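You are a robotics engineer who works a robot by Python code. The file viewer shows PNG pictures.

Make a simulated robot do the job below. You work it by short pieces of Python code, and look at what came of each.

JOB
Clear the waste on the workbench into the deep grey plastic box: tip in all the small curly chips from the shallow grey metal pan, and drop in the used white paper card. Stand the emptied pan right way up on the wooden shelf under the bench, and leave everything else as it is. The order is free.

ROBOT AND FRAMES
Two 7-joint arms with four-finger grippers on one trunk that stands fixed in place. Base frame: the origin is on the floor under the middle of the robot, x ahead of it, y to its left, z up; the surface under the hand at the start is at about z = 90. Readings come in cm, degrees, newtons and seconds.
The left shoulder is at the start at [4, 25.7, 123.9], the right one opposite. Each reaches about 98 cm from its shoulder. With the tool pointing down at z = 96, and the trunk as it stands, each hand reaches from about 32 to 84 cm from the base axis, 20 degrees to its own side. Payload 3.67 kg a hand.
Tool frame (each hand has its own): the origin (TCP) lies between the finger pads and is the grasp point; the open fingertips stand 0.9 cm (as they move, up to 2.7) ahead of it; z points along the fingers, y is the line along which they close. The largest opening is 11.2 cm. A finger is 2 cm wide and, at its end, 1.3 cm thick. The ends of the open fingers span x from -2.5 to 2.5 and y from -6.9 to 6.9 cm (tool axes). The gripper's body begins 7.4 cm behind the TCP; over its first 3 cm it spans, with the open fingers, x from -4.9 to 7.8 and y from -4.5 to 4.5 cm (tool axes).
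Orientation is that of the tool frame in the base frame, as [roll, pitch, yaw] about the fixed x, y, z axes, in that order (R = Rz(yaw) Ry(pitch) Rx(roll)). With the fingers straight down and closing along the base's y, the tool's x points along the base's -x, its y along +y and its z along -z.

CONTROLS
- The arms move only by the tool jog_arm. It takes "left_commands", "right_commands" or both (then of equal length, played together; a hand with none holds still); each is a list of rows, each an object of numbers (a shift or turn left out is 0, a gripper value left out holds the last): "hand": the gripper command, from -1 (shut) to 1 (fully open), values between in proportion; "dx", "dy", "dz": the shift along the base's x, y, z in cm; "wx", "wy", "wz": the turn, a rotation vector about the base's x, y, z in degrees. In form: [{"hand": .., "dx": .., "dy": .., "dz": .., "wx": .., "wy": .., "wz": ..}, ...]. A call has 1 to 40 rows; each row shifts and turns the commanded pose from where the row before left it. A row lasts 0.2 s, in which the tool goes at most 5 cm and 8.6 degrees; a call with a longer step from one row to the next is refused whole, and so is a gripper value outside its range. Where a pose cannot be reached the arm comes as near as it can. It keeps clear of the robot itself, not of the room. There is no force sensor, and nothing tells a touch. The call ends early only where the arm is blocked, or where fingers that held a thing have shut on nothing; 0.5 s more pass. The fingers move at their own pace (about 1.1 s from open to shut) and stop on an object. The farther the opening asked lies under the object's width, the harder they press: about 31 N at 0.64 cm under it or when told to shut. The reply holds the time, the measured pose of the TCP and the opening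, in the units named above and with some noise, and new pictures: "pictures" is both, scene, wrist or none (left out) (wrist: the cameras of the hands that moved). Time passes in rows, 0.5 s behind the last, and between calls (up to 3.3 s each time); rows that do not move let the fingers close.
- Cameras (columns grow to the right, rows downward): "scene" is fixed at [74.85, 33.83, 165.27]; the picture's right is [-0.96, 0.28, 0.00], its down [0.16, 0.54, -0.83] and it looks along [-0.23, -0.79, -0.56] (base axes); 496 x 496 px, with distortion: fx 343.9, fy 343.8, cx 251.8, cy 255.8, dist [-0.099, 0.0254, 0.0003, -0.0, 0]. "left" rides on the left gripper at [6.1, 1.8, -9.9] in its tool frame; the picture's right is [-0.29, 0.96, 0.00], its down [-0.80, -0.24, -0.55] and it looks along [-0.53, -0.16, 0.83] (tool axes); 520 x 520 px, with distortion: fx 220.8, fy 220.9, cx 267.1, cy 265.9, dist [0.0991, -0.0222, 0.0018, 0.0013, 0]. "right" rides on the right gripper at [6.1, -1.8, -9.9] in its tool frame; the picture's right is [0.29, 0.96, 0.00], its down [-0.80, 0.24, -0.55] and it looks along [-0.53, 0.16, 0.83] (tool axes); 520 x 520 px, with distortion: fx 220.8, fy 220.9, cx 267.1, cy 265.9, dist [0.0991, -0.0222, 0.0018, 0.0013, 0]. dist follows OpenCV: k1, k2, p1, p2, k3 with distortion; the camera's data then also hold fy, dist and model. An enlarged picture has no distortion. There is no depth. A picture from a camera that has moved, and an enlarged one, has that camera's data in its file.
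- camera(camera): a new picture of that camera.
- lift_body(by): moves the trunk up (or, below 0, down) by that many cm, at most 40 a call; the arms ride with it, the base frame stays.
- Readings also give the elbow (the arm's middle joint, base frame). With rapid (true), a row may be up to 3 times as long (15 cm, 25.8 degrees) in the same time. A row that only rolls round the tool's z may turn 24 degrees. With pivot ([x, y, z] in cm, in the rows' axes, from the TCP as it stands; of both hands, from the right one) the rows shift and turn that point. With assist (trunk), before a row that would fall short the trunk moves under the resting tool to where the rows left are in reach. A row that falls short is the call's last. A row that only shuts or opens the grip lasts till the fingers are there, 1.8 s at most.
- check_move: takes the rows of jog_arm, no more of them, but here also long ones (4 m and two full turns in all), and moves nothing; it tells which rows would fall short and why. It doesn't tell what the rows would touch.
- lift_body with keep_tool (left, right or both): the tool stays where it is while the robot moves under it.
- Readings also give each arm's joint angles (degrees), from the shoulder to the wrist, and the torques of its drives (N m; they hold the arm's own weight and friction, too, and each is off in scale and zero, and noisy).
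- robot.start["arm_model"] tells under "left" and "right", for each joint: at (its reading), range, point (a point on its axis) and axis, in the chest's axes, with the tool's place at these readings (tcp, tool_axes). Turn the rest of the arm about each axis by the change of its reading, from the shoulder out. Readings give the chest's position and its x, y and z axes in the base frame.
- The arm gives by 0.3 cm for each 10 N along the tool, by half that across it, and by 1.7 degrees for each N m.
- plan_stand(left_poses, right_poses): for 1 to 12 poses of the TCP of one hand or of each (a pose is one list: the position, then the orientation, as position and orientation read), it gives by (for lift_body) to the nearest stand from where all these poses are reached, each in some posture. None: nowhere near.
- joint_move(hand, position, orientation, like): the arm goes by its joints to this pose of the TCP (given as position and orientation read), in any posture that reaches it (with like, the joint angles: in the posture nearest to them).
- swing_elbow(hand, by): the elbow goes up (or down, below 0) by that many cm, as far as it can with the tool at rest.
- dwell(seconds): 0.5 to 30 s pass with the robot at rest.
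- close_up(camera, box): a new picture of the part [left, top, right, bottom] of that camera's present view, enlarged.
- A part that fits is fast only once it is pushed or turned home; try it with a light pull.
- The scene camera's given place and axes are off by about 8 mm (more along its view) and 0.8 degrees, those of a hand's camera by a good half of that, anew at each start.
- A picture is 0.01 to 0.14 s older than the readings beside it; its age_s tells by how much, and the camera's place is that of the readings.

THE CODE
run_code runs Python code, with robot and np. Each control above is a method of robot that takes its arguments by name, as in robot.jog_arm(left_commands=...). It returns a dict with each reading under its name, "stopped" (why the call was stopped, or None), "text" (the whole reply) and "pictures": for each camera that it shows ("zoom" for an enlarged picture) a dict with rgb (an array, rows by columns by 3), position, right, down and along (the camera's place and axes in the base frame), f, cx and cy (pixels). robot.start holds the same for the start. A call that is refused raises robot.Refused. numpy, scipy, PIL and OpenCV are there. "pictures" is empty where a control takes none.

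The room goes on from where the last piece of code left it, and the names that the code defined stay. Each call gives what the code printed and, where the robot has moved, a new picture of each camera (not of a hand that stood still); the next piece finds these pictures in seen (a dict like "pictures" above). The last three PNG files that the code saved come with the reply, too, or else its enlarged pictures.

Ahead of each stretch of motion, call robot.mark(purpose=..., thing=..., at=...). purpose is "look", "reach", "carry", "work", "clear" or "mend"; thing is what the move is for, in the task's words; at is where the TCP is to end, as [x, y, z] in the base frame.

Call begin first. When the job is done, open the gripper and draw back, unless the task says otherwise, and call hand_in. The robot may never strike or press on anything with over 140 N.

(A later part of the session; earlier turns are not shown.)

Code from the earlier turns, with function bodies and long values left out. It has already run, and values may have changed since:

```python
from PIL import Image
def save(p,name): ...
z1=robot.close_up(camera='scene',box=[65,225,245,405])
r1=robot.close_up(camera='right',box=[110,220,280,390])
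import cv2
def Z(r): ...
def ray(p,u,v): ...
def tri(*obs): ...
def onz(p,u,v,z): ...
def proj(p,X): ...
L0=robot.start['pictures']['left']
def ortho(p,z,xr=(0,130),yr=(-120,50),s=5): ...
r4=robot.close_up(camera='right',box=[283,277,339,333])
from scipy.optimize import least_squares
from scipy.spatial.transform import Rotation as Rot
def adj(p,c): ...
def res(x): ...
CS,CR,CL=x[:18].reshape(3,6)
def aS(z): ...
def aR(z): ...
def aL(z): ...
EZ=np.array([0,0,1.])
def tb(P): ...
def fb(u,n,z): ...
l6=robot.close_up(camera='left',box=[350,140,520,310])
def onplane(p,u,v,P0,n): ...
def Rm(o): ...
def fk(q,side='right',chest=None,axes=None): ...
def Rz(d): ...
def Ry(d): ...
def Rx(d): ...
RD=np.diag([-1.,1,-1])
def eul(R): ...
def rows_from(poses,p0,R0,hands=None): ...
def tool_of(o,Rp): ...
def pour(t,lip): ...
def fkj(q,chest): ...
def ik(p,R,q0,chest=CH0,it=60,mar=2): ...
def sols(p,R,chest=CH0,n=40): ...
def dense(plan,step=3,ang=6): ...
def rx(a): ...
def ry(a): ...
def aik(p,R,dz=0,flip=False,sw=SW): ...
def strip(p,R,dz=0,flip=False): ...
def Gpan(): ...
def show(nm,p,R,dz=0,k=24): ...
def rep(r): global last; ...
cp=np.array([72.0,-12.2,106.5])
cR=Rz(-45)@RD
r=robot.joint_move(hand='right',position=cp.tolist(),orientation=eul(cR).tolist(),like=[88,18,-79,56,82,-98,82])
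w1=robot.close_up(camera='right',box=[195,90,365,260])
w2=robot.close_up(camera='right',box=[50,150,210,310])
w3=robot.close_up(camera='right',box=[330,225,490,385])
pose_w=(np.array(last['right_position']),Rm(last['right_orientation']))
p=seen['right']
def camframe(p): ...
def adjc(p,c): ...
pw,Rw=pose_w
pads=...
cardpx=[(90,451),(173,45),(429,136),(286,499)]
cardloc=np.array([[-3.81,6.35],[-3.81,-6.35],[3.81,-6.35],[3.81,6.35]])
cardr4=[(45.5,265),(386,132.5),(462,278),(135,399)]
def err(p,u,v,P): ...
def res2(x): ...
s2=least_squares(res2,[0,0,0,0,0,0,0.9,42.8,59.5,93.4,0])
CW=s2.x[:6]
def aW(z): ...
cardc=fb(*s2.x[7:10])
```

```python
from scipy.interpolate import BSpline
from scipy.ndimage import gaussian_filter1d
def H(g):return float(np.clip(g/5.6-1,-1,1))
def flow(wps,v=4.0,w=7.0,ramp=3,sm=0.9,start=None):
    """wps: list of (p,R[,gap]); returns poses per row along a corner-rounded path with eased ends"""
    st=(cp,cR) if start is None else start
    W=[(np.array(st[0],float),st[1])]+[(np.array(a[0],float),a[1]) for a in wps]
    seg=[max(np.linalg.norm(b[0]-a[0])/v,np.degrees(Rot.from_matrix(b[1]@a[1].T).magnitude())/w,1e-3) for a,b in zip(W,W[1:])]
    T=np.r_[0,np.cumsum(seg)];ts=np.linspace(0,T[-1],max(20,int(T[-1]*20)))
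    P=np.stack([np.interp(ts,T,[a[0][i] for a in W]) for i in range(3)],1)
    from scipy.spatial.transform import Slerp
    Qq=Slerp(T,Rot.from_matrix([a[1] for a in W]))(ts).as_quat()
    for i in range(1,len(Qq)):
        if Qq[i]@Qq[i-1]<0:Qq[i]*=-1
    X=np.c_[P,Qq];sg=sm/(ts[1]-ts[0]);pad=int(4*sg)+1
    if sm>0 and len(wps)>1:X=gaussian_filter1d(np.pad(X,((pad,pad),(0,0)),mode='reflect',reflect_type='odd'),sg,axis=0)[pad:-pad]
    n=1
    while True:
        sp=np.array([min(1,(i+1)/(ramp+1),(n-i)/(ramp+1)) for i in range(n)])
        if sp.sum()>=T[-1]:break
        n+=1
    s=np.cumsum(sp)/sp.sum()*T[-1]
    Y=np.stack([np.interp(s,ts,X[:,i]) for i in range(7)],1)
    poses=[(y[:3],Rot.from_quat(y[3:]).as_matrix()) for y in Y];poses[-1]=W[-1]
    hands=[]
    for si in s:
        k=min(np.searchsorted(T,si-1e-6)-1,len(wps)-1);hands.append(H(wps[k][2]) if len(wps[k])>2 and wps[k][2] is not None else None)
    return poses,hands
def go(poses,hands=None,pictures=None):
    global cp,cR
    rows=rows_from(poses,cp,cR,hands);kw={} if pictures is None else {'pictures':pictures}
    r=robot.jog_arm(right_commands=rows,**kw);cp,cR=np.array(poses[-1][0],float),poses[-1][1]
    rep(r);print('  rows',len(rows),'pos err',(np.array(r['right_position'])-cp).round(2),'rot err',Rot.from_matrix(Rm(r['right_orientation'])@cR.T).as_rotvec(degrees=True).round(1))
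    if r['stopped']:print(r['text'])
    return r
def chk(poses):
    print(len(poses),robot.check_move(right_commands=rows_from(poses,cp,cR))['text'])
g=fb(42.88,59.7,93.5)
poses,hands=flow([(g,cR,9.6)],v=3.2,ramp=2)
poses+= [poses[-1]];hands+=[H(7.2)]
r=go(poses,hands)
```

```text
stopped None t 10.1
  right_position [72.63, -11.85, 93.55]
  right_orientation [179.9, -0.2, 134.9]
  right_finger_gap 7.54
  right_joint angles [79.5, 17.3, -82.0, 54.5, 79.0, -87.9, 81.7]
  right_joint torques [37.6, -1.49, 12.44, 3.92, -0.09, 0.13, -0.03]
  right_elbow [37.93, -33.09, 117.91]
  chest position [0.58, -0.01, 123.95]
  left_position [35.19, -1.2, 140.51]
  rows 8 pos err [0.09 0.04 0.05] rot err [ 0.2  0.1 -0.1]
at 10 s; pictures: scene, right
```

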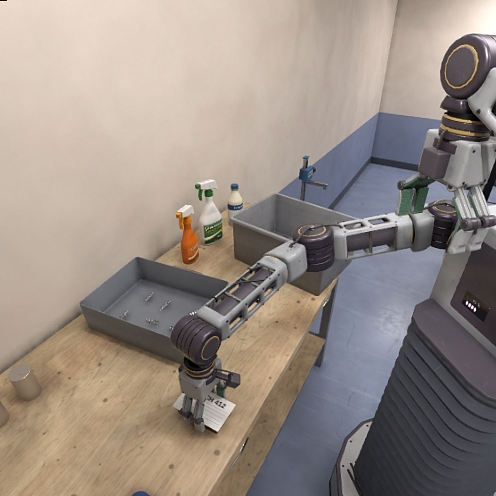

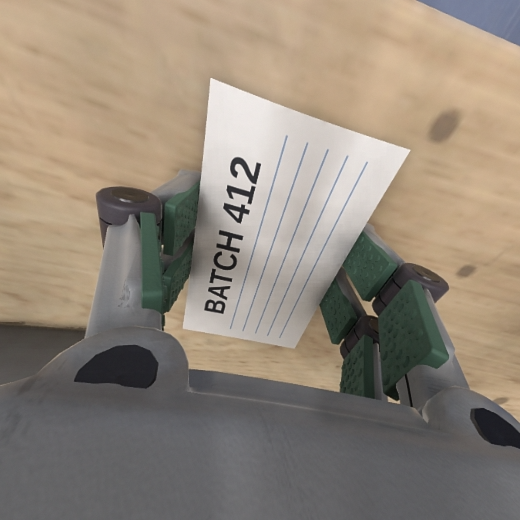

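```python
def lean(az,deg):  # swing the fingers toward azimuth az
    return Rot.from_rotvec(np.radians(deg)*np.array([np.sin(np.radians(az)),-np.cos(np.radians(az)),0])).as_matrix()
wp=[(cp+[-0.5,-0.5,8],cR),([56,-28,112],lean(-10,8)@Rz(-30)@RD),([41,-53,115],lean(-40,10)@Rz(-5)@RD),([31.5,-65.5,114],lean(-50,8)@Rz(10)@RD),([31,-66,102],lean(-50,3)@Rz(12)@RD)]
poses,hands=flow(wp,v=4.2)
chk(poses)
chk([w[:2] for w in wp]+[([32,-65,114],lean(-50,8)@Rz(15)@RD),([48,-52,115],lean(20,18)@Rz(35)@RD),tool_of([66.3,-37.2,110],Rz(-38.7)),tool_of([66.3,-37.2,100.2],Rz(-38.7))])
print(np.array([p for p,R in poses]).round(1))
```

```text
25 every row is in reach
9 every row is in reach
[[ 72.5 -12.   94.5]
 [ 72.2 -12.2  96.5]
 [ 71.7 -12.7  99.2]
 [ 70.2 -14.1 102. ]
 [ 67.9 -16.4 104.1]
 [ 65.3 -18.9 105.9]
 [ 62.7 -21.5 107.6]
 [ 60.  -24.1 109.3]
 [ 57.5 -26.8 110.9]
 [ 55.1 -29.8 112. ]
 [ 52.9 -33.2 112.6]
 [ 50.8 -36.6 113. ]
 [ 48.7 -40.1 113.5]
 [ 46.6 -43.6 113.9]
 [ 44.6 -47.1 114.3]
 [ 42.4 -50.5 114.6]
 [ 40.2 -53.9 114.8]
 [ 37.8 -57.2 114.6]
 [ 35.4 -60.4 114.3]
 [ 33.2 -63.2 113.5]
 [ 31.9 -65.  111.5]
 [ 31.3 -65.7 108. ]
 [ 31.1 -65.9 105. ]
 [ 31.  -66.  103. ]
 [ 31.  -66.  102. ]]
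at 10 s; pictures: scene
```

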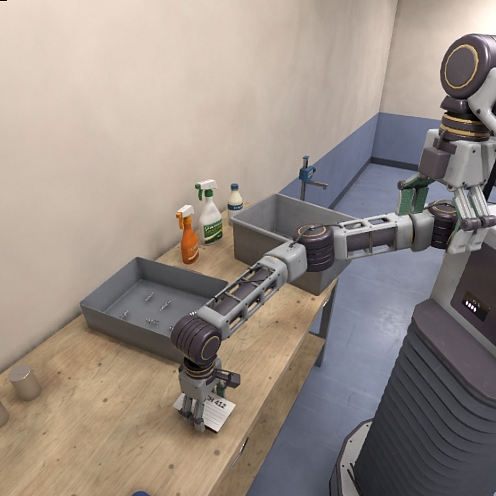

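```python
robot.mark(purpose='carry',thing='used white paper card',at=[31,-66,102])
r=go(poses,hands)
```

```text
stopped None t 16.0
  right_position [30.99, -66.16, 102.03]
  right_orientation [-177.2, 1.3, -168.3]
  right_finger_gap 7.54
  right_joint angles [84.3, 117.8, -85.0, 112.8, 90.1, -86.8, -16.6]
  right_joint torques [2.67, 0.01, 16.06, -0.16, -0.28, 0.11, 0.01]
  right_elbow [-9.44, -58.19, 124.96]
  chest position [0.4, -0.26, 123.46]
  left_position [35.2, -1.23, 140.67]
  rows 25 pos err [-0.01 -0.16  0.03] rot err [-0.2  0.1 -0.3]
at 16 s; pictures: scene, right
```

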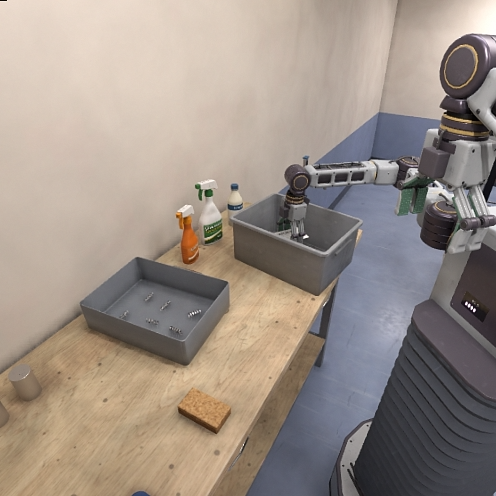

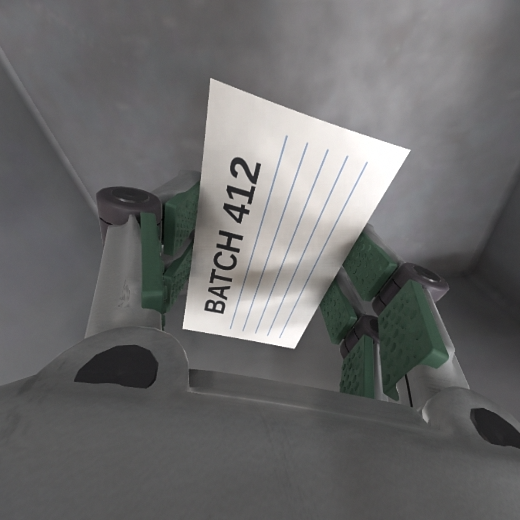

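```python
robot.mark(purpose='clear',thing='used white paper card',at=[33,-64,115])
poses,hands=flow([([33,-64,115],lean(-40,8)@Rz(17)@RD)],v=4,ramp=2)
r=go([(cp,cR)]+poses,[H(10)]+hands)
Wbox=robot.camera(camera='right')['pictures']['right']
```

```text
stopped None t 18.3
  right_position [33.08, -64.0, 115.06]
  right_orientation [-173.4, 4.3, -163.1]
  right_finger_gap 9.97
  right_joint angles [88.3, 114.4, -69.3, 113.4, 93.3, -101.1, -17.5]
  right_joint torques [3.08, -1.15, 15.49, -1.07, -0.28, 0.26, 0.0]
  right_elbow [-7.63, -59.08, 124.87]
  chest position [0.4, -0.25, 123.49]
  left_position [35.18, -1.24, 140.67]
  rows 7 pos err [0.08 0.   0.06] rot err [ 0.1  0.1 -0.3]
at 18 s; pictures: scene, right
```

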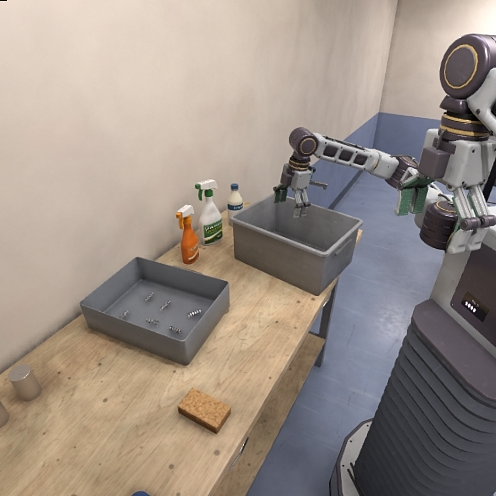

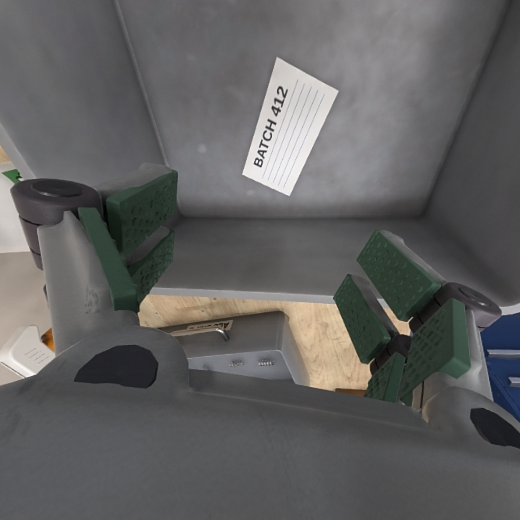

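```python
w4=robot.close_up(camera='right',box=[150,250,320,420])
l8=robot.close_up(camera='left',box=[0,90,130,330])
p=aW(Wbox)
print('floor',[onz(p,*q,90.5) for q in [(181,216),(424,216),(117,0),(510,0)]])
print('rim',[onz(p,*q,107.9) for q in [(152,294),(330,303),(0,145)]])
print('card',[onz(p,*q,90.5) for q in [(242,174),(277,57),(339,92),(289,196)]])
```

```text
floor [array([ 50.6 , -74.02,  90.5 ]), array([ 28.73, -43.62,  90.5 ]), array([ 31.7, -87.1,  90.5]), array([ 12.62, -55.49,  90.5 ])]
rim [array([ 49.23, -69.62, 107.9 ]), array([ 38.26, -54.43, 107.9 ]), array([ 41.24, -82.48, 107.9 ])]
card [array([ 38.62, -68.64,  90.5 ]), array([ 26.15, -71.04,  90.5 ]), array([ 24.74, -63.47,  90.5 ]), array([ 37.21, -61.17,  90.5 ])]
at 18 s; pictures: 040_zoom.png, 041_zoom.png
```

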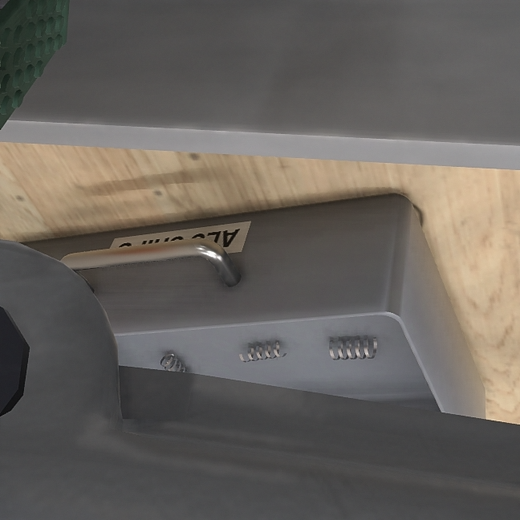

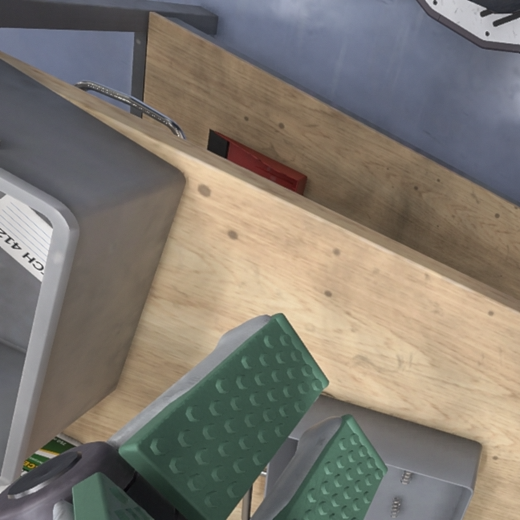

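```python
pg,Rg=tool_of([66.4,-37.2,100.2],Rz(-38.7))
pre=pg-Rg[:,2]*10.5
poses,hands=flow([([48,-53.5,114.5],lean(20,14)@Rz(33)@RD,7),(pre,Rg,5)],v=4.2,ramp=2)
chk(poses);print(pg,pre)
robot.mark(purpose='reach',thing='shallow grey metal pan',at=pg.round(1).tolist())
r=go(poses,hands)
Wp=robot.camera(camera='right')['pictures']['right']
```

```text
12 every row is in reach
[ 66.09 -37.59  96.7 ] [ 63.31 -41.05 106.22]
stopped None t 21.1
  right_position [63.26, -40.93, 106.27]
  right_orientation [179.9, 24.8, -128.9]
  right_finger_gap 4.95
  right_joint angles [81.0, 71.0, -74.6, 90.6, 100.3, -75.7, -33.0]
  right_joint torques [24.1, 1.04, 16.77, 2.1, 0.29, 0.99, 0.01]
  right_elbow [17.88, -58.0, 122.32]
  chest position [0.48, -0.25, 123.47]
  left_position [35.18, -1.23, 140.68]
  rows 12 pos err [-0.05  0.12  0.05] rot err [-0.1  0.2 -0.2]
at 21 s; pictures: scene, right
```

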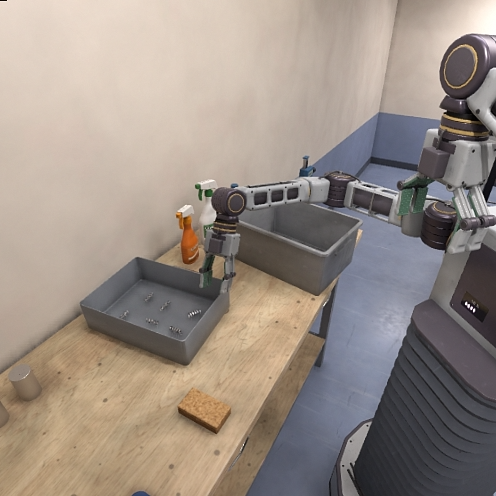

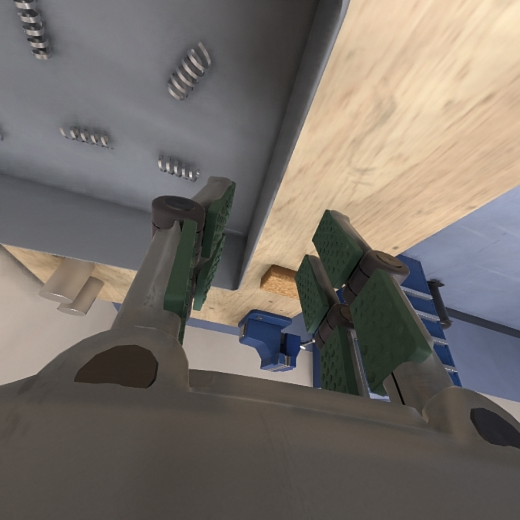

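```python
w5=robot.close_up(camera='right',box=[180,170,310,300])
w6=robot.close_up(camera='right',box=[260,0,390,130])
```

```text
at 21 s; pictures: 046_zoom.png, 047_zoom.png
```

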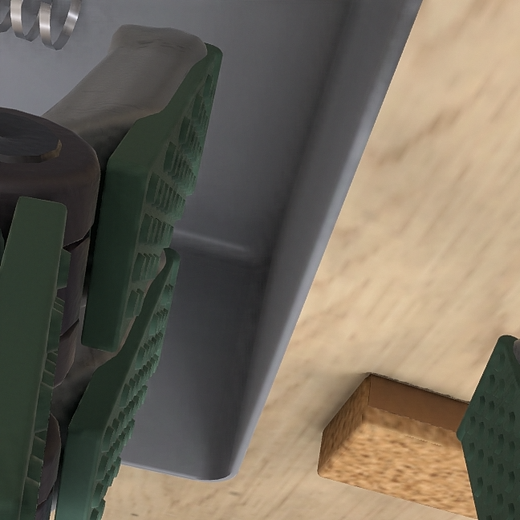

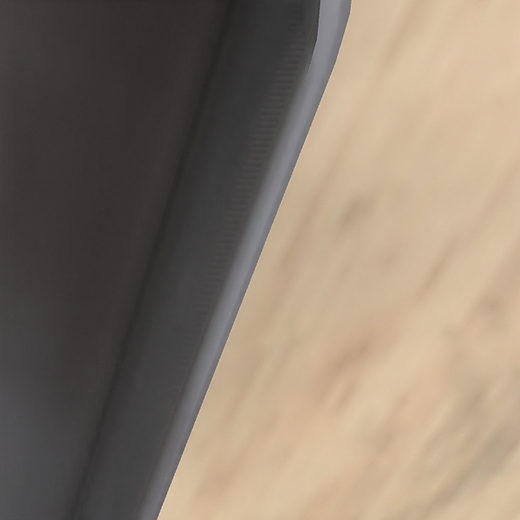

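```python
O=np.array([66.4,-37.2,100.2]);Rp0=Rz(-38.7)
for f in (aW,Z):
    print([ (Rp0.T@(onz(f(z),u,v,100.2)-O)).round(2) for z,u,v in [(w6,340,50),(w6,313,48),(w6,158,519),(w6,138,519),(w5,423,0),(w5,405,0),(w5,240,470),(w5,215,480),(w5,122,465)]])
print(tri((aW(w5),232,477),(aS(z1),333,312),(aW(r1),469,304)),tri((aW(w4),393,315),(aS(z1),453,153),(aW(r1),277,109)))
pw2,Rw2=np.array(last['right_position']),Rm(last['right_orientation'])
for q in [(222,50),(145,165),(178,252),(118,375)]:
    print('pad',(Rw2.T@(onplane(aW(w5),*q,pw2-2.48*Rw2[:,1],Rw2[:,1])-pw2)).round(2))
print('vise',tri((aW(Wp),303,346),(adj(L0,CL),378,284)),tri((aW(Wp),303,346),(aL(l6),107,437)))
print('vise handle',[tb(onz(aL(l6),*q,z)) for q in [(48,408),(170,465)] for z in (92,98)])
```

```text
[array([ -0.39, -12.05,   0.  ]), array([ -0.15, -12.  ,   0.  ]), array([-0.37, -7.64,  0.  ]), array([-0.13, -7.56,  0.  ]), array([-0.36, -5.71,  0.  ]), array([-0.1 , -5.62,  0.  ]), array([-0.27, 11.82,  0.  ]), array([ 0.38, 12.94,  0.  ]), array([ 3.39, 13.33,  0.  ])]
[array([ -0.3 , -12.82,   0.  ]), array([ -0.06, -12.76,   0.  ]), array([-0.31, -8.32,  0.  ]), array([-0.06, -8.23,  0.  ]), array([-0.29, -6.33,  0.  ]), array([-0.03, -6.24,  0.  ]), array([-0.29, 11.58,  0.  ]), array([ 0.38, 12.76,  0.  ]), array([ 3.45, 13.21,  0.  ])]
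(array([ 74.55, -26.92, 100.12]), [0.22, 0.12, 0.32]) (array([ 58.18, -47.36, 100.24]), [0.14, 0.1, 0.14])
pad [ 2.11 -2.48  3.64]
pad [ 2.83 -2.48 -2.86]
pad [-0.9  -2.48  3.16]
pad [ 0.31 -2.48 -2.09]
vise (array([79.91, 20.84, 95.09]), [0.25, 0.25]) (array([79.8 , 20.74, 95.05]), [0.14, 0.14])
vise handle [array([66.02, 43.11, 92.  ]), array([61.39, 40.77, 98.  ]), array([82.76, 42.71, 92.  ]), array([76.42, 40.41, 98.  ])]
at 21 s; pictures: none, as the robot has not moved
```

```python
O=O+Rp0@np.array([-0.23,0.1,0])
pg,Rg=tool_of(O,Rp0)
poses,hands=flow([(pg,Rg,4)],v=3,ramp=2)
r=go(poses+[poses[-1]],hands+[-1])
tq0=np.array(r['right_joint torques']);Wg=robot.camera(camera='right')['pictures']['right']
zz=robot.close_up(camera='scene',box=[140,230,280,370])
```

```text
stopped None t 23.4
  right_position [65.95, -37.27, 96.57]
  right_orientation [179.9, 24.8, -129.0]
  right_finger_gap 0.33
  right_joint angles [75.7, 64.9, -79.7, 87.1, 97.1, -65.5, -32.5]
  right_joint torques [26.95, 1.36, 16.57, 3.92, 0.88, 0.71, 0.01]
  right_elbow [21.14, -56.24, 119.47]
  chest position [0.55, -0.23, 123.3]
  left_position [35.22, -1.26, 140.66]
  rows 7 pos err [-0.02  0.1  -0.13] rot err [-0.1  0.2 -0.3]
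at 23 s; pictures: scene, right, 050_zoom.png
```

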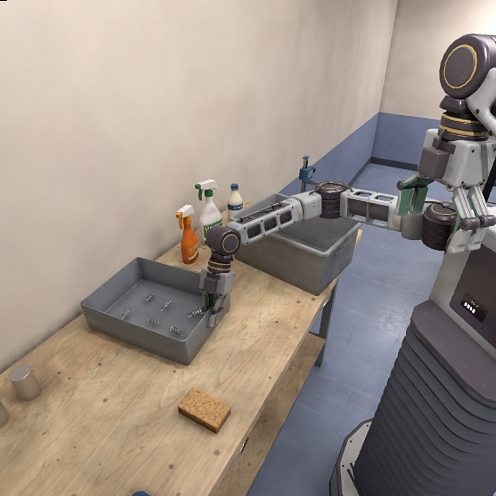

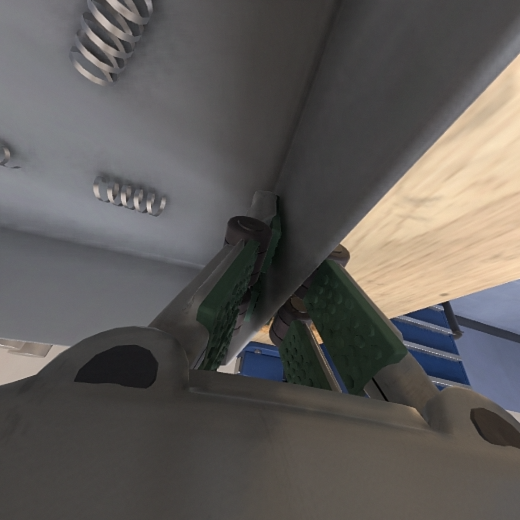

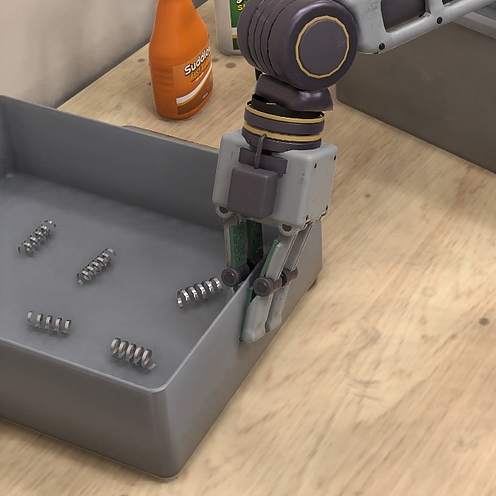

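```python
robot.mark(purpose='carry',thing='shallow grey metal pan',at=[60,-47,125])
poses,hands=flow([(cp+[0,0,8],cR)],v=2.2,ramp=2)
r=go(poses,hands)
zz2=robot.close_up(camera='scene',box=[60,200,250,390])
Wl=robot.camera(camera='right')['pictures']['right']
```

```text
stopped None t 25.1
  right_position [66.04, -37.4, 104.65]
  right_orientation [179.8, 24.9, -128.7]
  right_finger_gap 0.45
  right_joint angles [80.6, 65.1, -75.4, 87.5, 98.3, -74.1, -30.8]
  right_joint torques [26.59, 0.84, 16.95, 1.87, 0.5, 1.03, -0.05]
  right_elbow [21.54, -56.16, 121.4]
  chest position [0.52, -0.19, 123.3]
  left_position [35.19, -1.22, 140.66]
  rows 6 pos err [ 0.07 -0.03 -0.05] rot err [0.  0.2 0.1]
at 25 s; pictures: scene, right, 053_zoom.png
```

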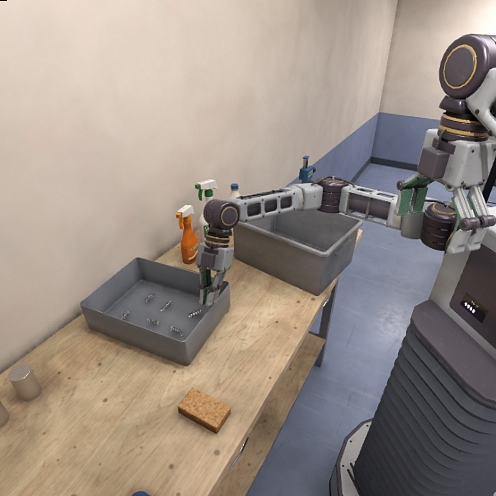

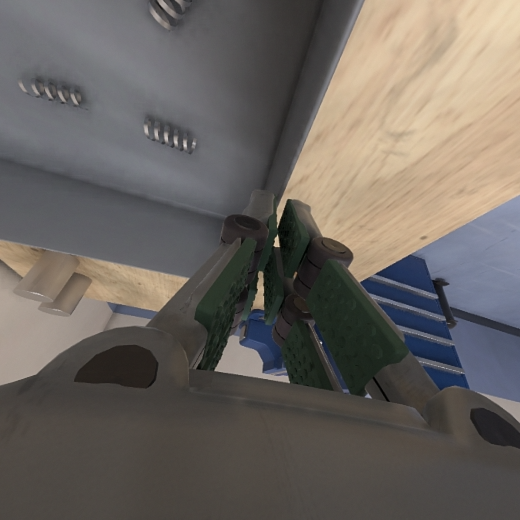

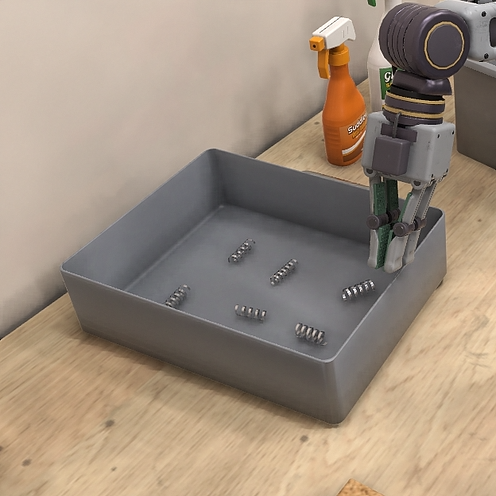

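```python
z1b=robot.close_up(camera='scene',box=[65,225,245,405])
print(z1b['text'])
a=np.asarray(Z(z1)['rgb']).astype(float);b=np.asarray(Z(z1b)['rgb']).astype(float)
Image.fromarray(np.hstack([a,b,np.clip(128+2*(b-a),0,255)]).astype(np.uint8)).save('d.png')
w7=robot.close_up(camera='right',box=[215,170,345,300]);save(Z(w7),'e.png')
z10=robot.close_up(camera='scene',box=[180,260,240,320]);save(Z(z10),'f.png')
print(last['text'])
```

```text
2.63 times; it has an f, cx and cy of its own
t: 25.1
left_position: [35.19, -1.22, 140.66]
left_orientation: [179.8, -0.1, -180.0]
left_finger_gap: 11.2
left_joint angles: [124.8, 18.8, -69.6, 92.6, -51.6, 115.6, -90.9]
left_joint torques: [16.0, 3.42, 13.18, -5.22, 0.06, 0.0, 0.04]
left_elbow: [31.7, 34.28, 144.08]
right_position: [66.04, -37.4, 104.65]
right_orientation: [179.8, 24.9, -128.7]
right_finger_gap: 0.45
right_joint angles: [80.6, 65.1, -75.4, 87.5, 98.3, -74.1, -30.8]
right_joint torques: [26.59, 0.84, 16.95, 1.87, 0.5, 1.03, -0.05]
right_elbow: [21.54, -56.16, 121.4]
right joints allow a turn about the tool's z of: [200.0, -140.0]
trunk travel left (down, up): [-35.6, 15.8]
chest position: [0.52, -0.19, 123.3]
chest axes: [[1.0, 0.0, -0.0043], [0.0, 1.0, 0.0016], [0.0043, -0.0016, 1.0]]
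at 25 s; pictures: d.png, e.png, f.png
```

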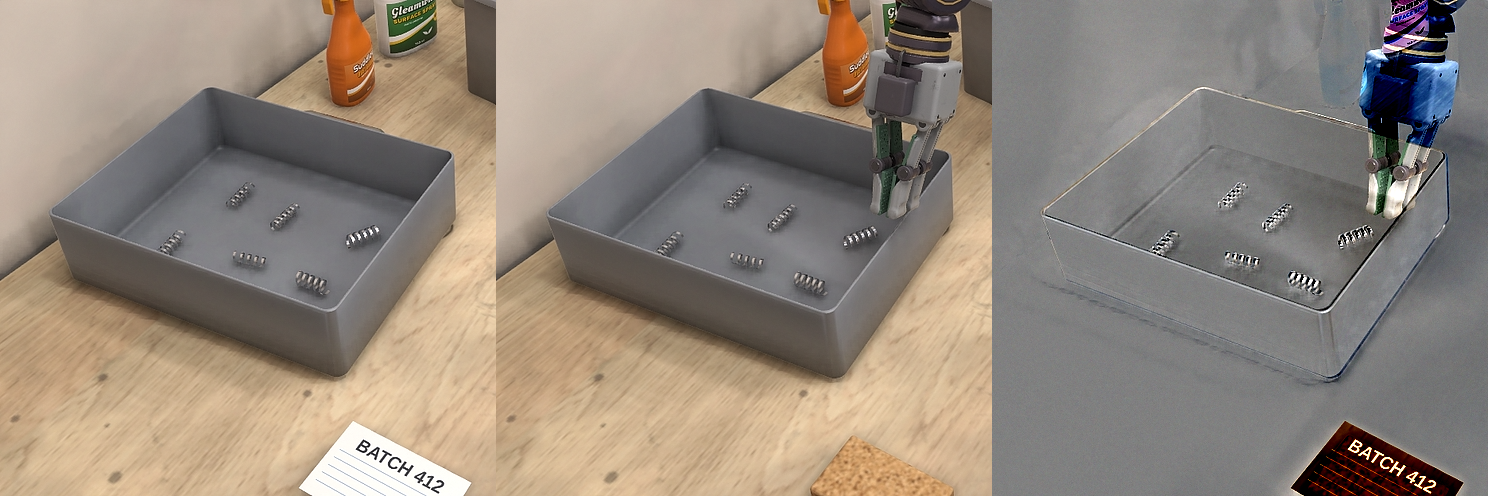

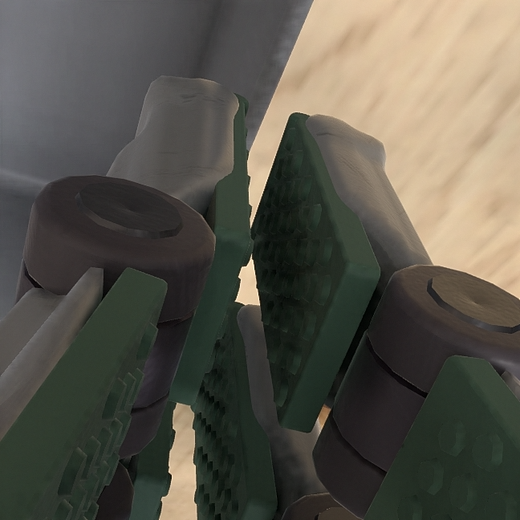

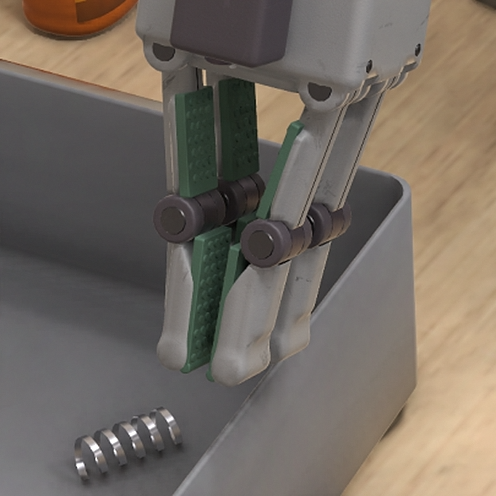

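```python
robot.mark(purpose='mend',thing='shallow grey metal pan',at=pg.round(1).tolist())
r=robot.dwell(seconds=0.5);print(r['t'],r['right_finger_gap'],r['right_position'],r['right_joint torques'])
r=go([(cp,cR)],[-1])
w8=robot.close_up(camera='right',box=[215,170,345,300])
z11=robot.close_up(camera='scene',box=[180,260,240,320])
```

```text
25.6 0.02 [66.06, -37.4, 104.62] [26.71, 0.4, 16.84, 2.53, 0.38, 0.92, 0.01]
stopped stopped in row 1 (right hand): the held thing left the tool; the commanded pose is now the measured one t 25.9
  right_position [66.04, -37.38, 104.62]
  right_orientation [179.8, 24.9, -128.8]
  right_finger_gap 0.02
  right_joint angles [80.6, 65.1, -75.4, 87.5, 98.3, -74.1, -30.8]
  right_joint torques [27.01, 0.45, 16.89, 1.78, 0.38, 0.91, -0.04]
  right_elbow [21.54, -56.16, 121.4]
  chest position [0.53, -0.21, 123.3]
  left_position [35.2, -1.24, 140.67]
  rows 1 pos err [ 0.07 -0.01 -0.08] rot err [ 0.   0.2 -0. ]
t: 25.9
left_position: [35.2, -1.24, 140.67]
left_orientation: [179.8, -0.1, -180.0]
left_finger_gap: 11.2
left_joint angles: [124.8, 18.8, -69.6, 92.6, -51.6, 115.6, -90.9]
left_joint torques: [15.47, 3.35, 12.84, -5.49, 0.03, 0.05, 0.0]
left_elbow: [31.7, 34.28, 144.08]
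right_position: [66.04, -37.38, 104.62]
right_orientation: [179.8, 24.9, -128.8]
right_finger_gap: 0.02
right_joint angles: [80.6, 65.1, -75.4, 87.5, 98.3, -74.1, -30.8]
right_joint torques: [27.01, 0.45, 16.89, 1.78, 0.38, 0.91, -0.04]
right_elbow: [21.54, -56.16, 121.4]
right joints allow a turn about the tool's z of: [200.0, -140.0]
trunk travel left (down, up): [-35.5, 15.9]
chest position: [0.53, -0.21, 123.3]
chest axes: [[1.0, 0.0, -0.0044], [0.0, 1.0, 0.0018], [0.0044, -0.0018, 1.0]]
stopped in row 1 (right hand): the held thing left the tool; the commanded pose is now the measured one
at 26 s; pictures: scene, right, 061_zoom.png, 062_zoom.png
```

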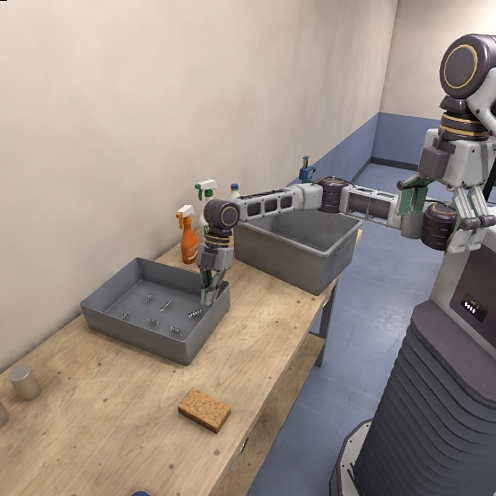

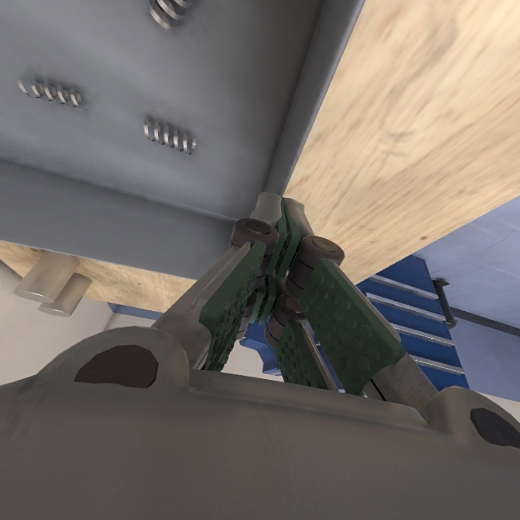

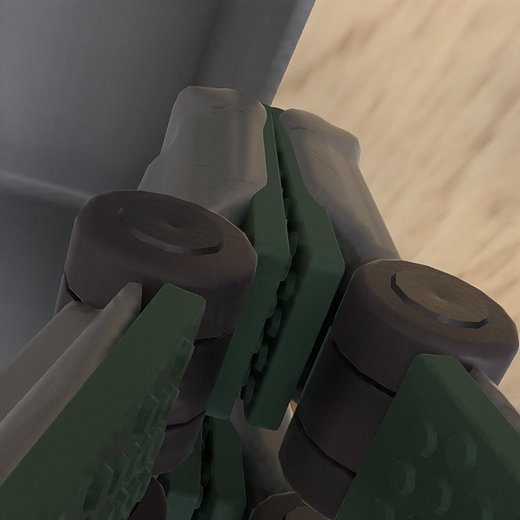

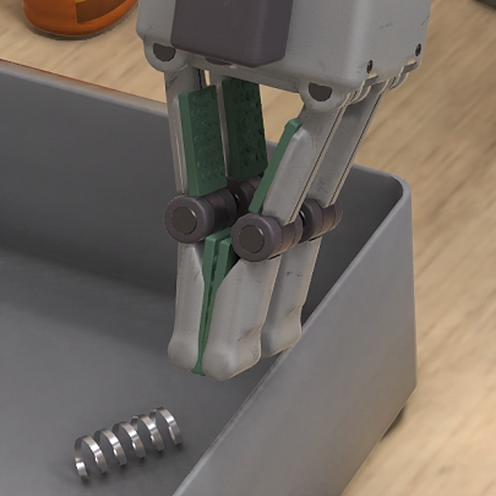

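```python
cp=np.array(last['right_position']);cR=Rm(last['right_orientation'])
print('ages',Z(z10)['age_s'],Z(w7)['age_s'],Wl['age_s'],Z(zz2)['age_s'],'grasp',Z(zz)['age_s'],Wg['age_s'])
zzb=robot.close_up(camera='scene',box=[140,230,280,370])
zz2b=robot.close_up(camera='scene',box=[60,200,250,390])
for n,(A,B) in {'d':(zz,zzb),'e':(zz2,zz2b)}.items():
    a=np.asarray(Z(A)['rgb']).astype(float);b=np.asarray(Z(B)['rgb']).astype(float)
    Image.fromarray(np.hstack([a,b,np.clip(128+3*(b-a),0,255)]).astype(np.uint8)).save(n+'.png')
Wn=robot.camera(camera='right')['pictures']['right']
Image.fromarray(np.hstack([cv2.resize(np.asarray(w['rgb'])[170:330,200:370],None,fx=3,fy=3,interpolation=cv2.INTER_CUBIC) for w in (Wg,Wl,Wn)]).astype(np.uint8)).save('f.png')
```

```text
ages 0.11 0.035 0.035 0.11 grasp 0.059 0.05
at 26 s; pictures: d.png, e.png, f.png
```

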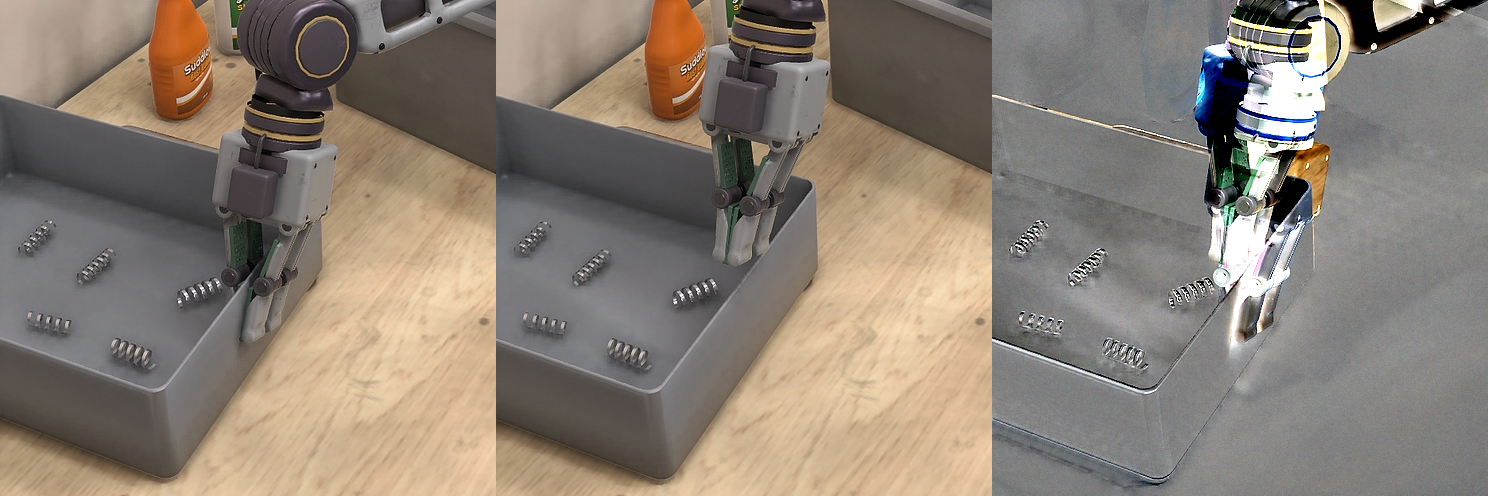

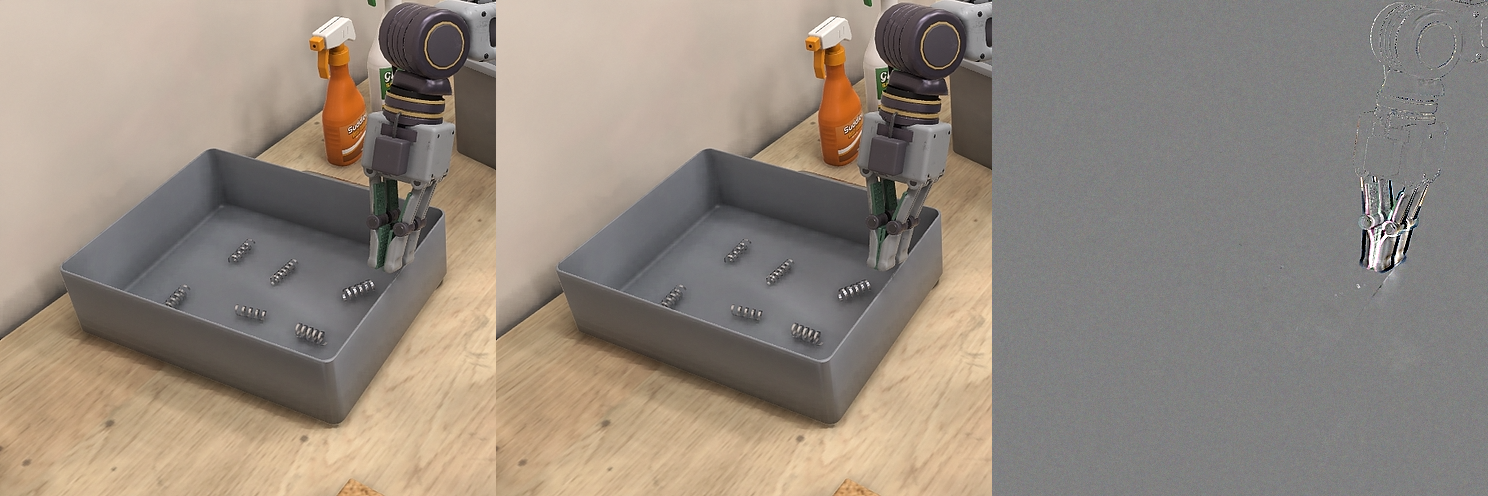

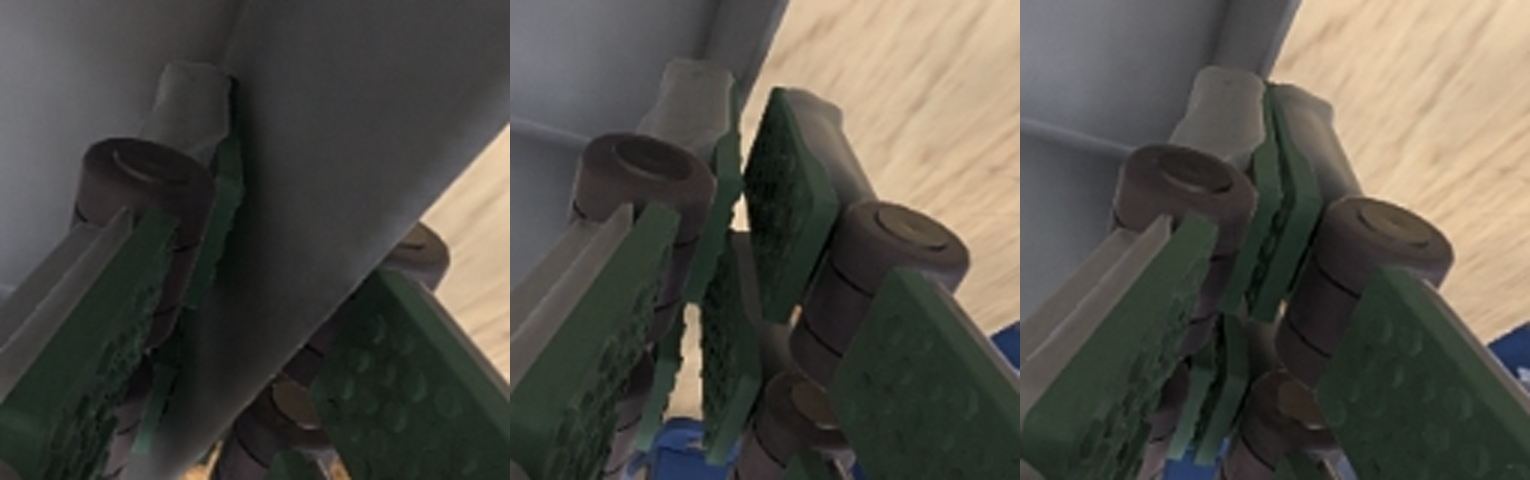

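```python
robot.mark(purpose='mend',thing='shallow grey metal pan',at=pg.round(1).tolist())
pg2=pg+Rp0@np.array([-0.05,0,0])
poses,hands=flow([(pg2,Rg,3.5)],v=2.8,ramp=2)
r=go([(cp,cR)]+poses+[poses[-1]],[H(3.5)]+hands+[-1])
ims=[robot.camera(camera='right')['pictures']['right']]
for i in range(2):
    r=robot.dwell(seconds=0.5);print(r['t'],r['right_finger_gap'],r['right_position'],r['right_joint torques'])
    ims.append(robot.camera(camera='right')['pictures']['right'])
print(r['text'])
Image.fromarray(np.hstack([cv2.resize(np.asarray(w['rgb'])[170:330,200:370],None,fx=3,fy=3,interpolation=cv2.INTER_CUBIC) for w in ims]).astype(np.uint8)).save('f.png')
```

```text
stopped None t 28.7
  right_position [65.96, -37.49, 96.69]
  right_orientation [179.9, 25.1, -128.9]
  right_finger_gap 0.33
  right_joint angles [73.3, 64.9, -76.5, 87.0, 96.3, -66.3, -32.9]
  right_joint torques [27.39, 2.0, 16.84, 3.68, 0.36, 0.97, -0.03]
  right_elbow [21.27, -55.99, 119.02]
  chest position [0.54, -0.22, 123.3]
  left_position [35.22, -1.24, 140.67]
  rows 7 pos err [ 0.03 -0.15 -0.01] rot err [ 0.1  0.  -0.2]
29.2 0.33 [65.96, -37.49, 96.69] [26.87, 1.85, 16.89, 3.47, 0.62, 0.94, -0.06]
29.8 0.33 [65.96, -37.49, 96.69] [26.93, 1.55, 17.02, 3.59, 0.66, 0.89, -0.09]
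t: 29.8
left_position: [35.2, -1.24, 140.67]
left_orientation: [179.8, -0.1, -180.0]
left_finger_gap: 11.2
left_joint angles: [124.8, 18.8, -69.6, 92.6, -51.6, 115.6, -90.9]
left_joint torques: [15.6, 3.57, 12.88, -5.2, 0.08, 0.04, 0.04]
left_elbow: [31.7, 34.28, 144.08]
right_position: [65.96, -37.49, 96.69]
right_orientation: [-180.0, 25.0, -128.9]
right_finger_gap: 0.33
right_joint angles: [73.3, 64.9, -76.5, 87.0, 96.3, -66.2, -32.8]
right_joint torques: [26.93, 1.55, 17.02, 3.59, 0.66, 0.89, -0.09]
right_elbow: [21.26, -56.3, 118.86]
trunk travel left (down, up): [-35.5, 15.9]
chest position: [0.54, -0.22, 123.3]
chest axes: [[1.0, 0.0, -0.0045], [0.0, 1.0, 0.0019], [0.0045, -0.0019, 1.0]]
at 30 s; pictures: scene, right, f.png
```

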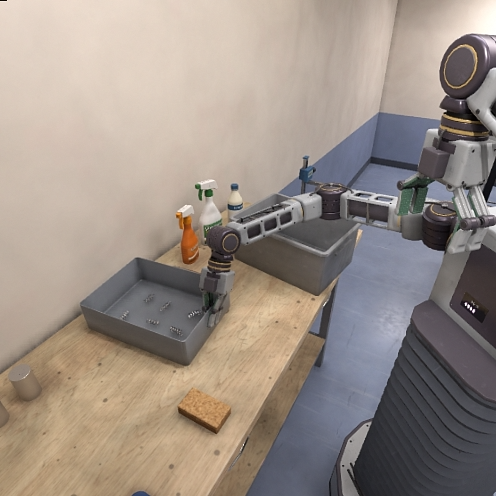

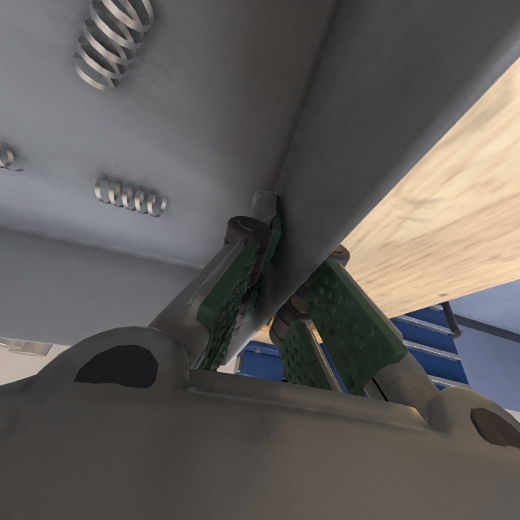

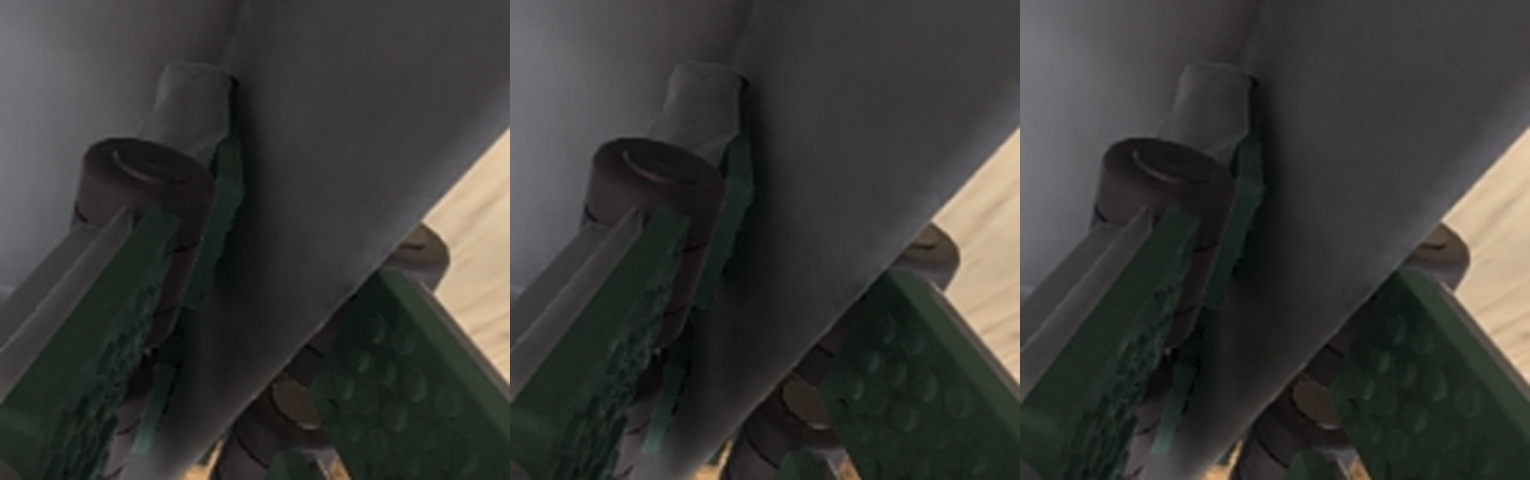

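```python
zA=robot.close_up(camera='scene',box=[60,200,250,390])
poses,hands=flow([(cp+[0,0,2],cR)],v=0.8,ramp=1)
r=go(poses,[-1]*len(poses))
zB=robot.close_up(camera='scene',box=[60,200,250,390])
a=np.asarray(Z(zA)['rgb']).astype(float);b=np.asarray(Z(zB)['rgb']).astype(float)
Image.fromarray(np.hstack([a,b,np.clip(128+2*(b-a),0,255)]).astype(np.uint8)).save('d.png')
```

```text
stopped None t 30.9
  right_position [66.02, -37.32, 98.27]
  right_orientation [178.5, 24.8, -129.9]
  right_finger_gap 0.33
  right_joint angles [74.4, 64.7, -75.5, 86.8, 97.1, -68.9, -31.8]
  right_joint torques [34.6, 0.83, 22.91, 4.33, 0.53, 2.04, -0.52]
  right_elbow [21.58, -56.04, 119.65]
  chest position [0.77, -0.32, 123.31]
  left_position [35.24, -1.27, 140.61]
  rows 4 pos err [ 0.09  0.02 -0.43] rot err [ 0.7  1.2 -0.6]
at 31 s; pictures: scene, right, d.png
```

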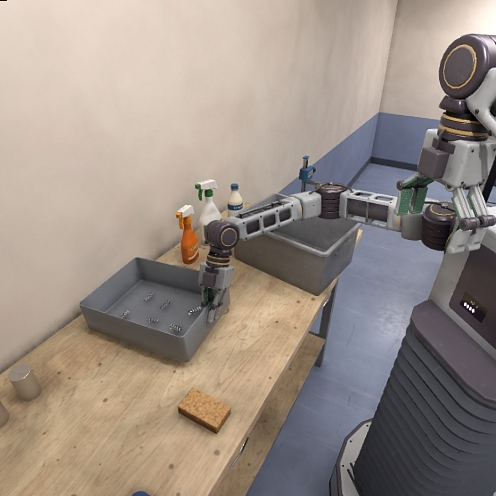

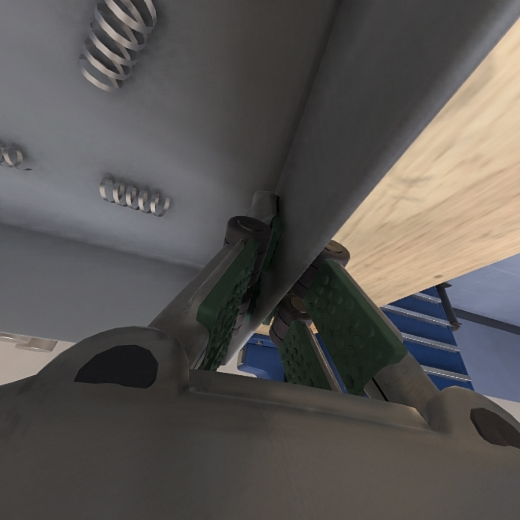

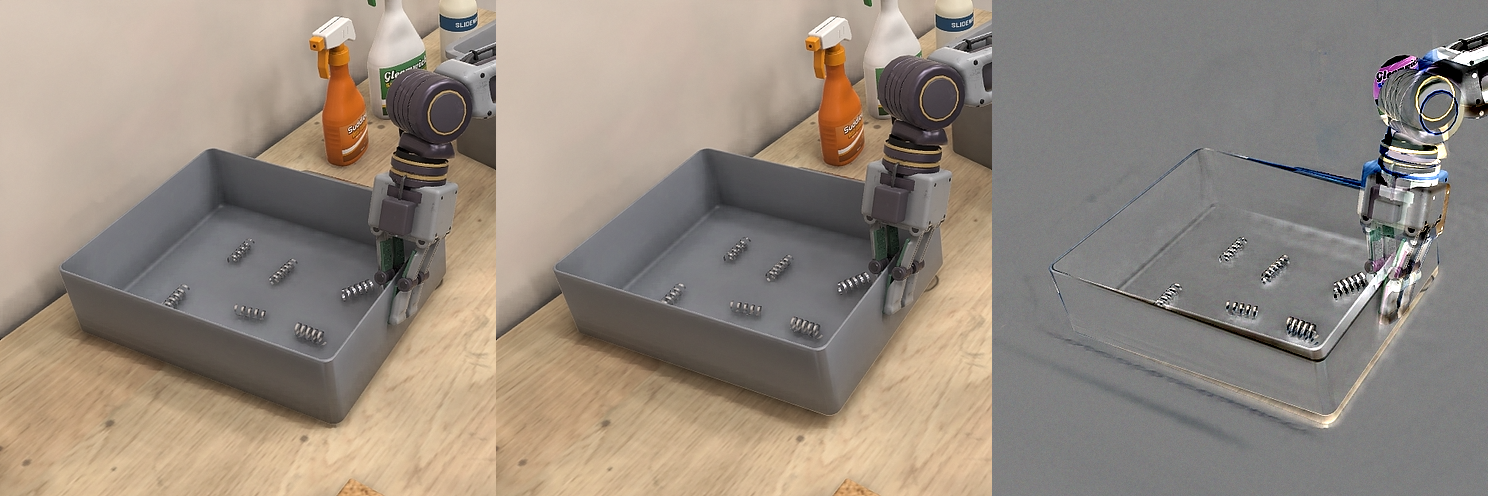

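```python
q=np.array(last['right_joint angles']);p,R,P,J=fkj(q,np.array(last['chest position']))
Jm=np.vstack([J[:3]/100,J[3:]/30])
base=np.mean([[27.39, 2.0, 16.84, 3.68, 0.36, 0.97, -0.03],[26.87, 1.85, 16.89, 3.47, 0.62, 0.94, -0.06],[26.93, 1.55, 17.02, 3.59, 0.66, 0.89, -0.09]],0)
dt=np.array(last['right_joint torques'])-base;print(dt)
a_,b_=Rp0[:,0],Rp0[:,1]
B=np.stack([np.r_[EZ,0,0,0],np.r_[0,0,0,-b_],np.r_[a_,0,0,0],np.r_[0,0,0,a_],np.r_[b_,0,0,0]],1)
A=Jm.T@B;print(A)
wt=1/np.array([.7,.7,.5,.5,.15,.12,.05])
for k in (2,3,4):
    s=np.linalg.lstsq(A[:,:k]*wt[:,None],dt*wt,rcond=None)[0];print(s,'res',dt-A[:,:k]@s,'W',(s[0]*0.345-s[1]-(0.065*-s[2] if k>2 else 0))/0.17)
```

```text
[ 7.54 -0.97  5.99  0.75 -0.02  1.11 -0.46]
[[ 0.61  0.78  0.19  0.63  0.15]
 [ 0.03  0.17  0.32 -0.21 -0.58]
 [ 0.51  0.45  0.14  0.89  0.15]
 [ 0.06  0.06 -0.41  0.1   0.24]
 [ 0.05 -0.87 -0.17  0.5   0.1 ]
 [ 0.08  0.49  0.12  0.84  0.17]
 [-0.   -0.42  0.   -0.01 -0.  ]]
[10.81  0.89] res [ 0.2  -1.45  0.1   0.1   0.23 -0.16 -0.08] W 16.692896488022868
[11.2   1.05 -1.83] res [ 0.18 -0.9   0.09 -0.68  0.03 -0.05 -0.02] W 15.841041709384697
[11.35  1.05 -1.82 -0.05] res [ 0.11 -0.92  0.05 -0.67  0.05 -0.03 -0.02] W 16.162841850334146
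at 31 s; pictures: none, as the robot has not moved
```

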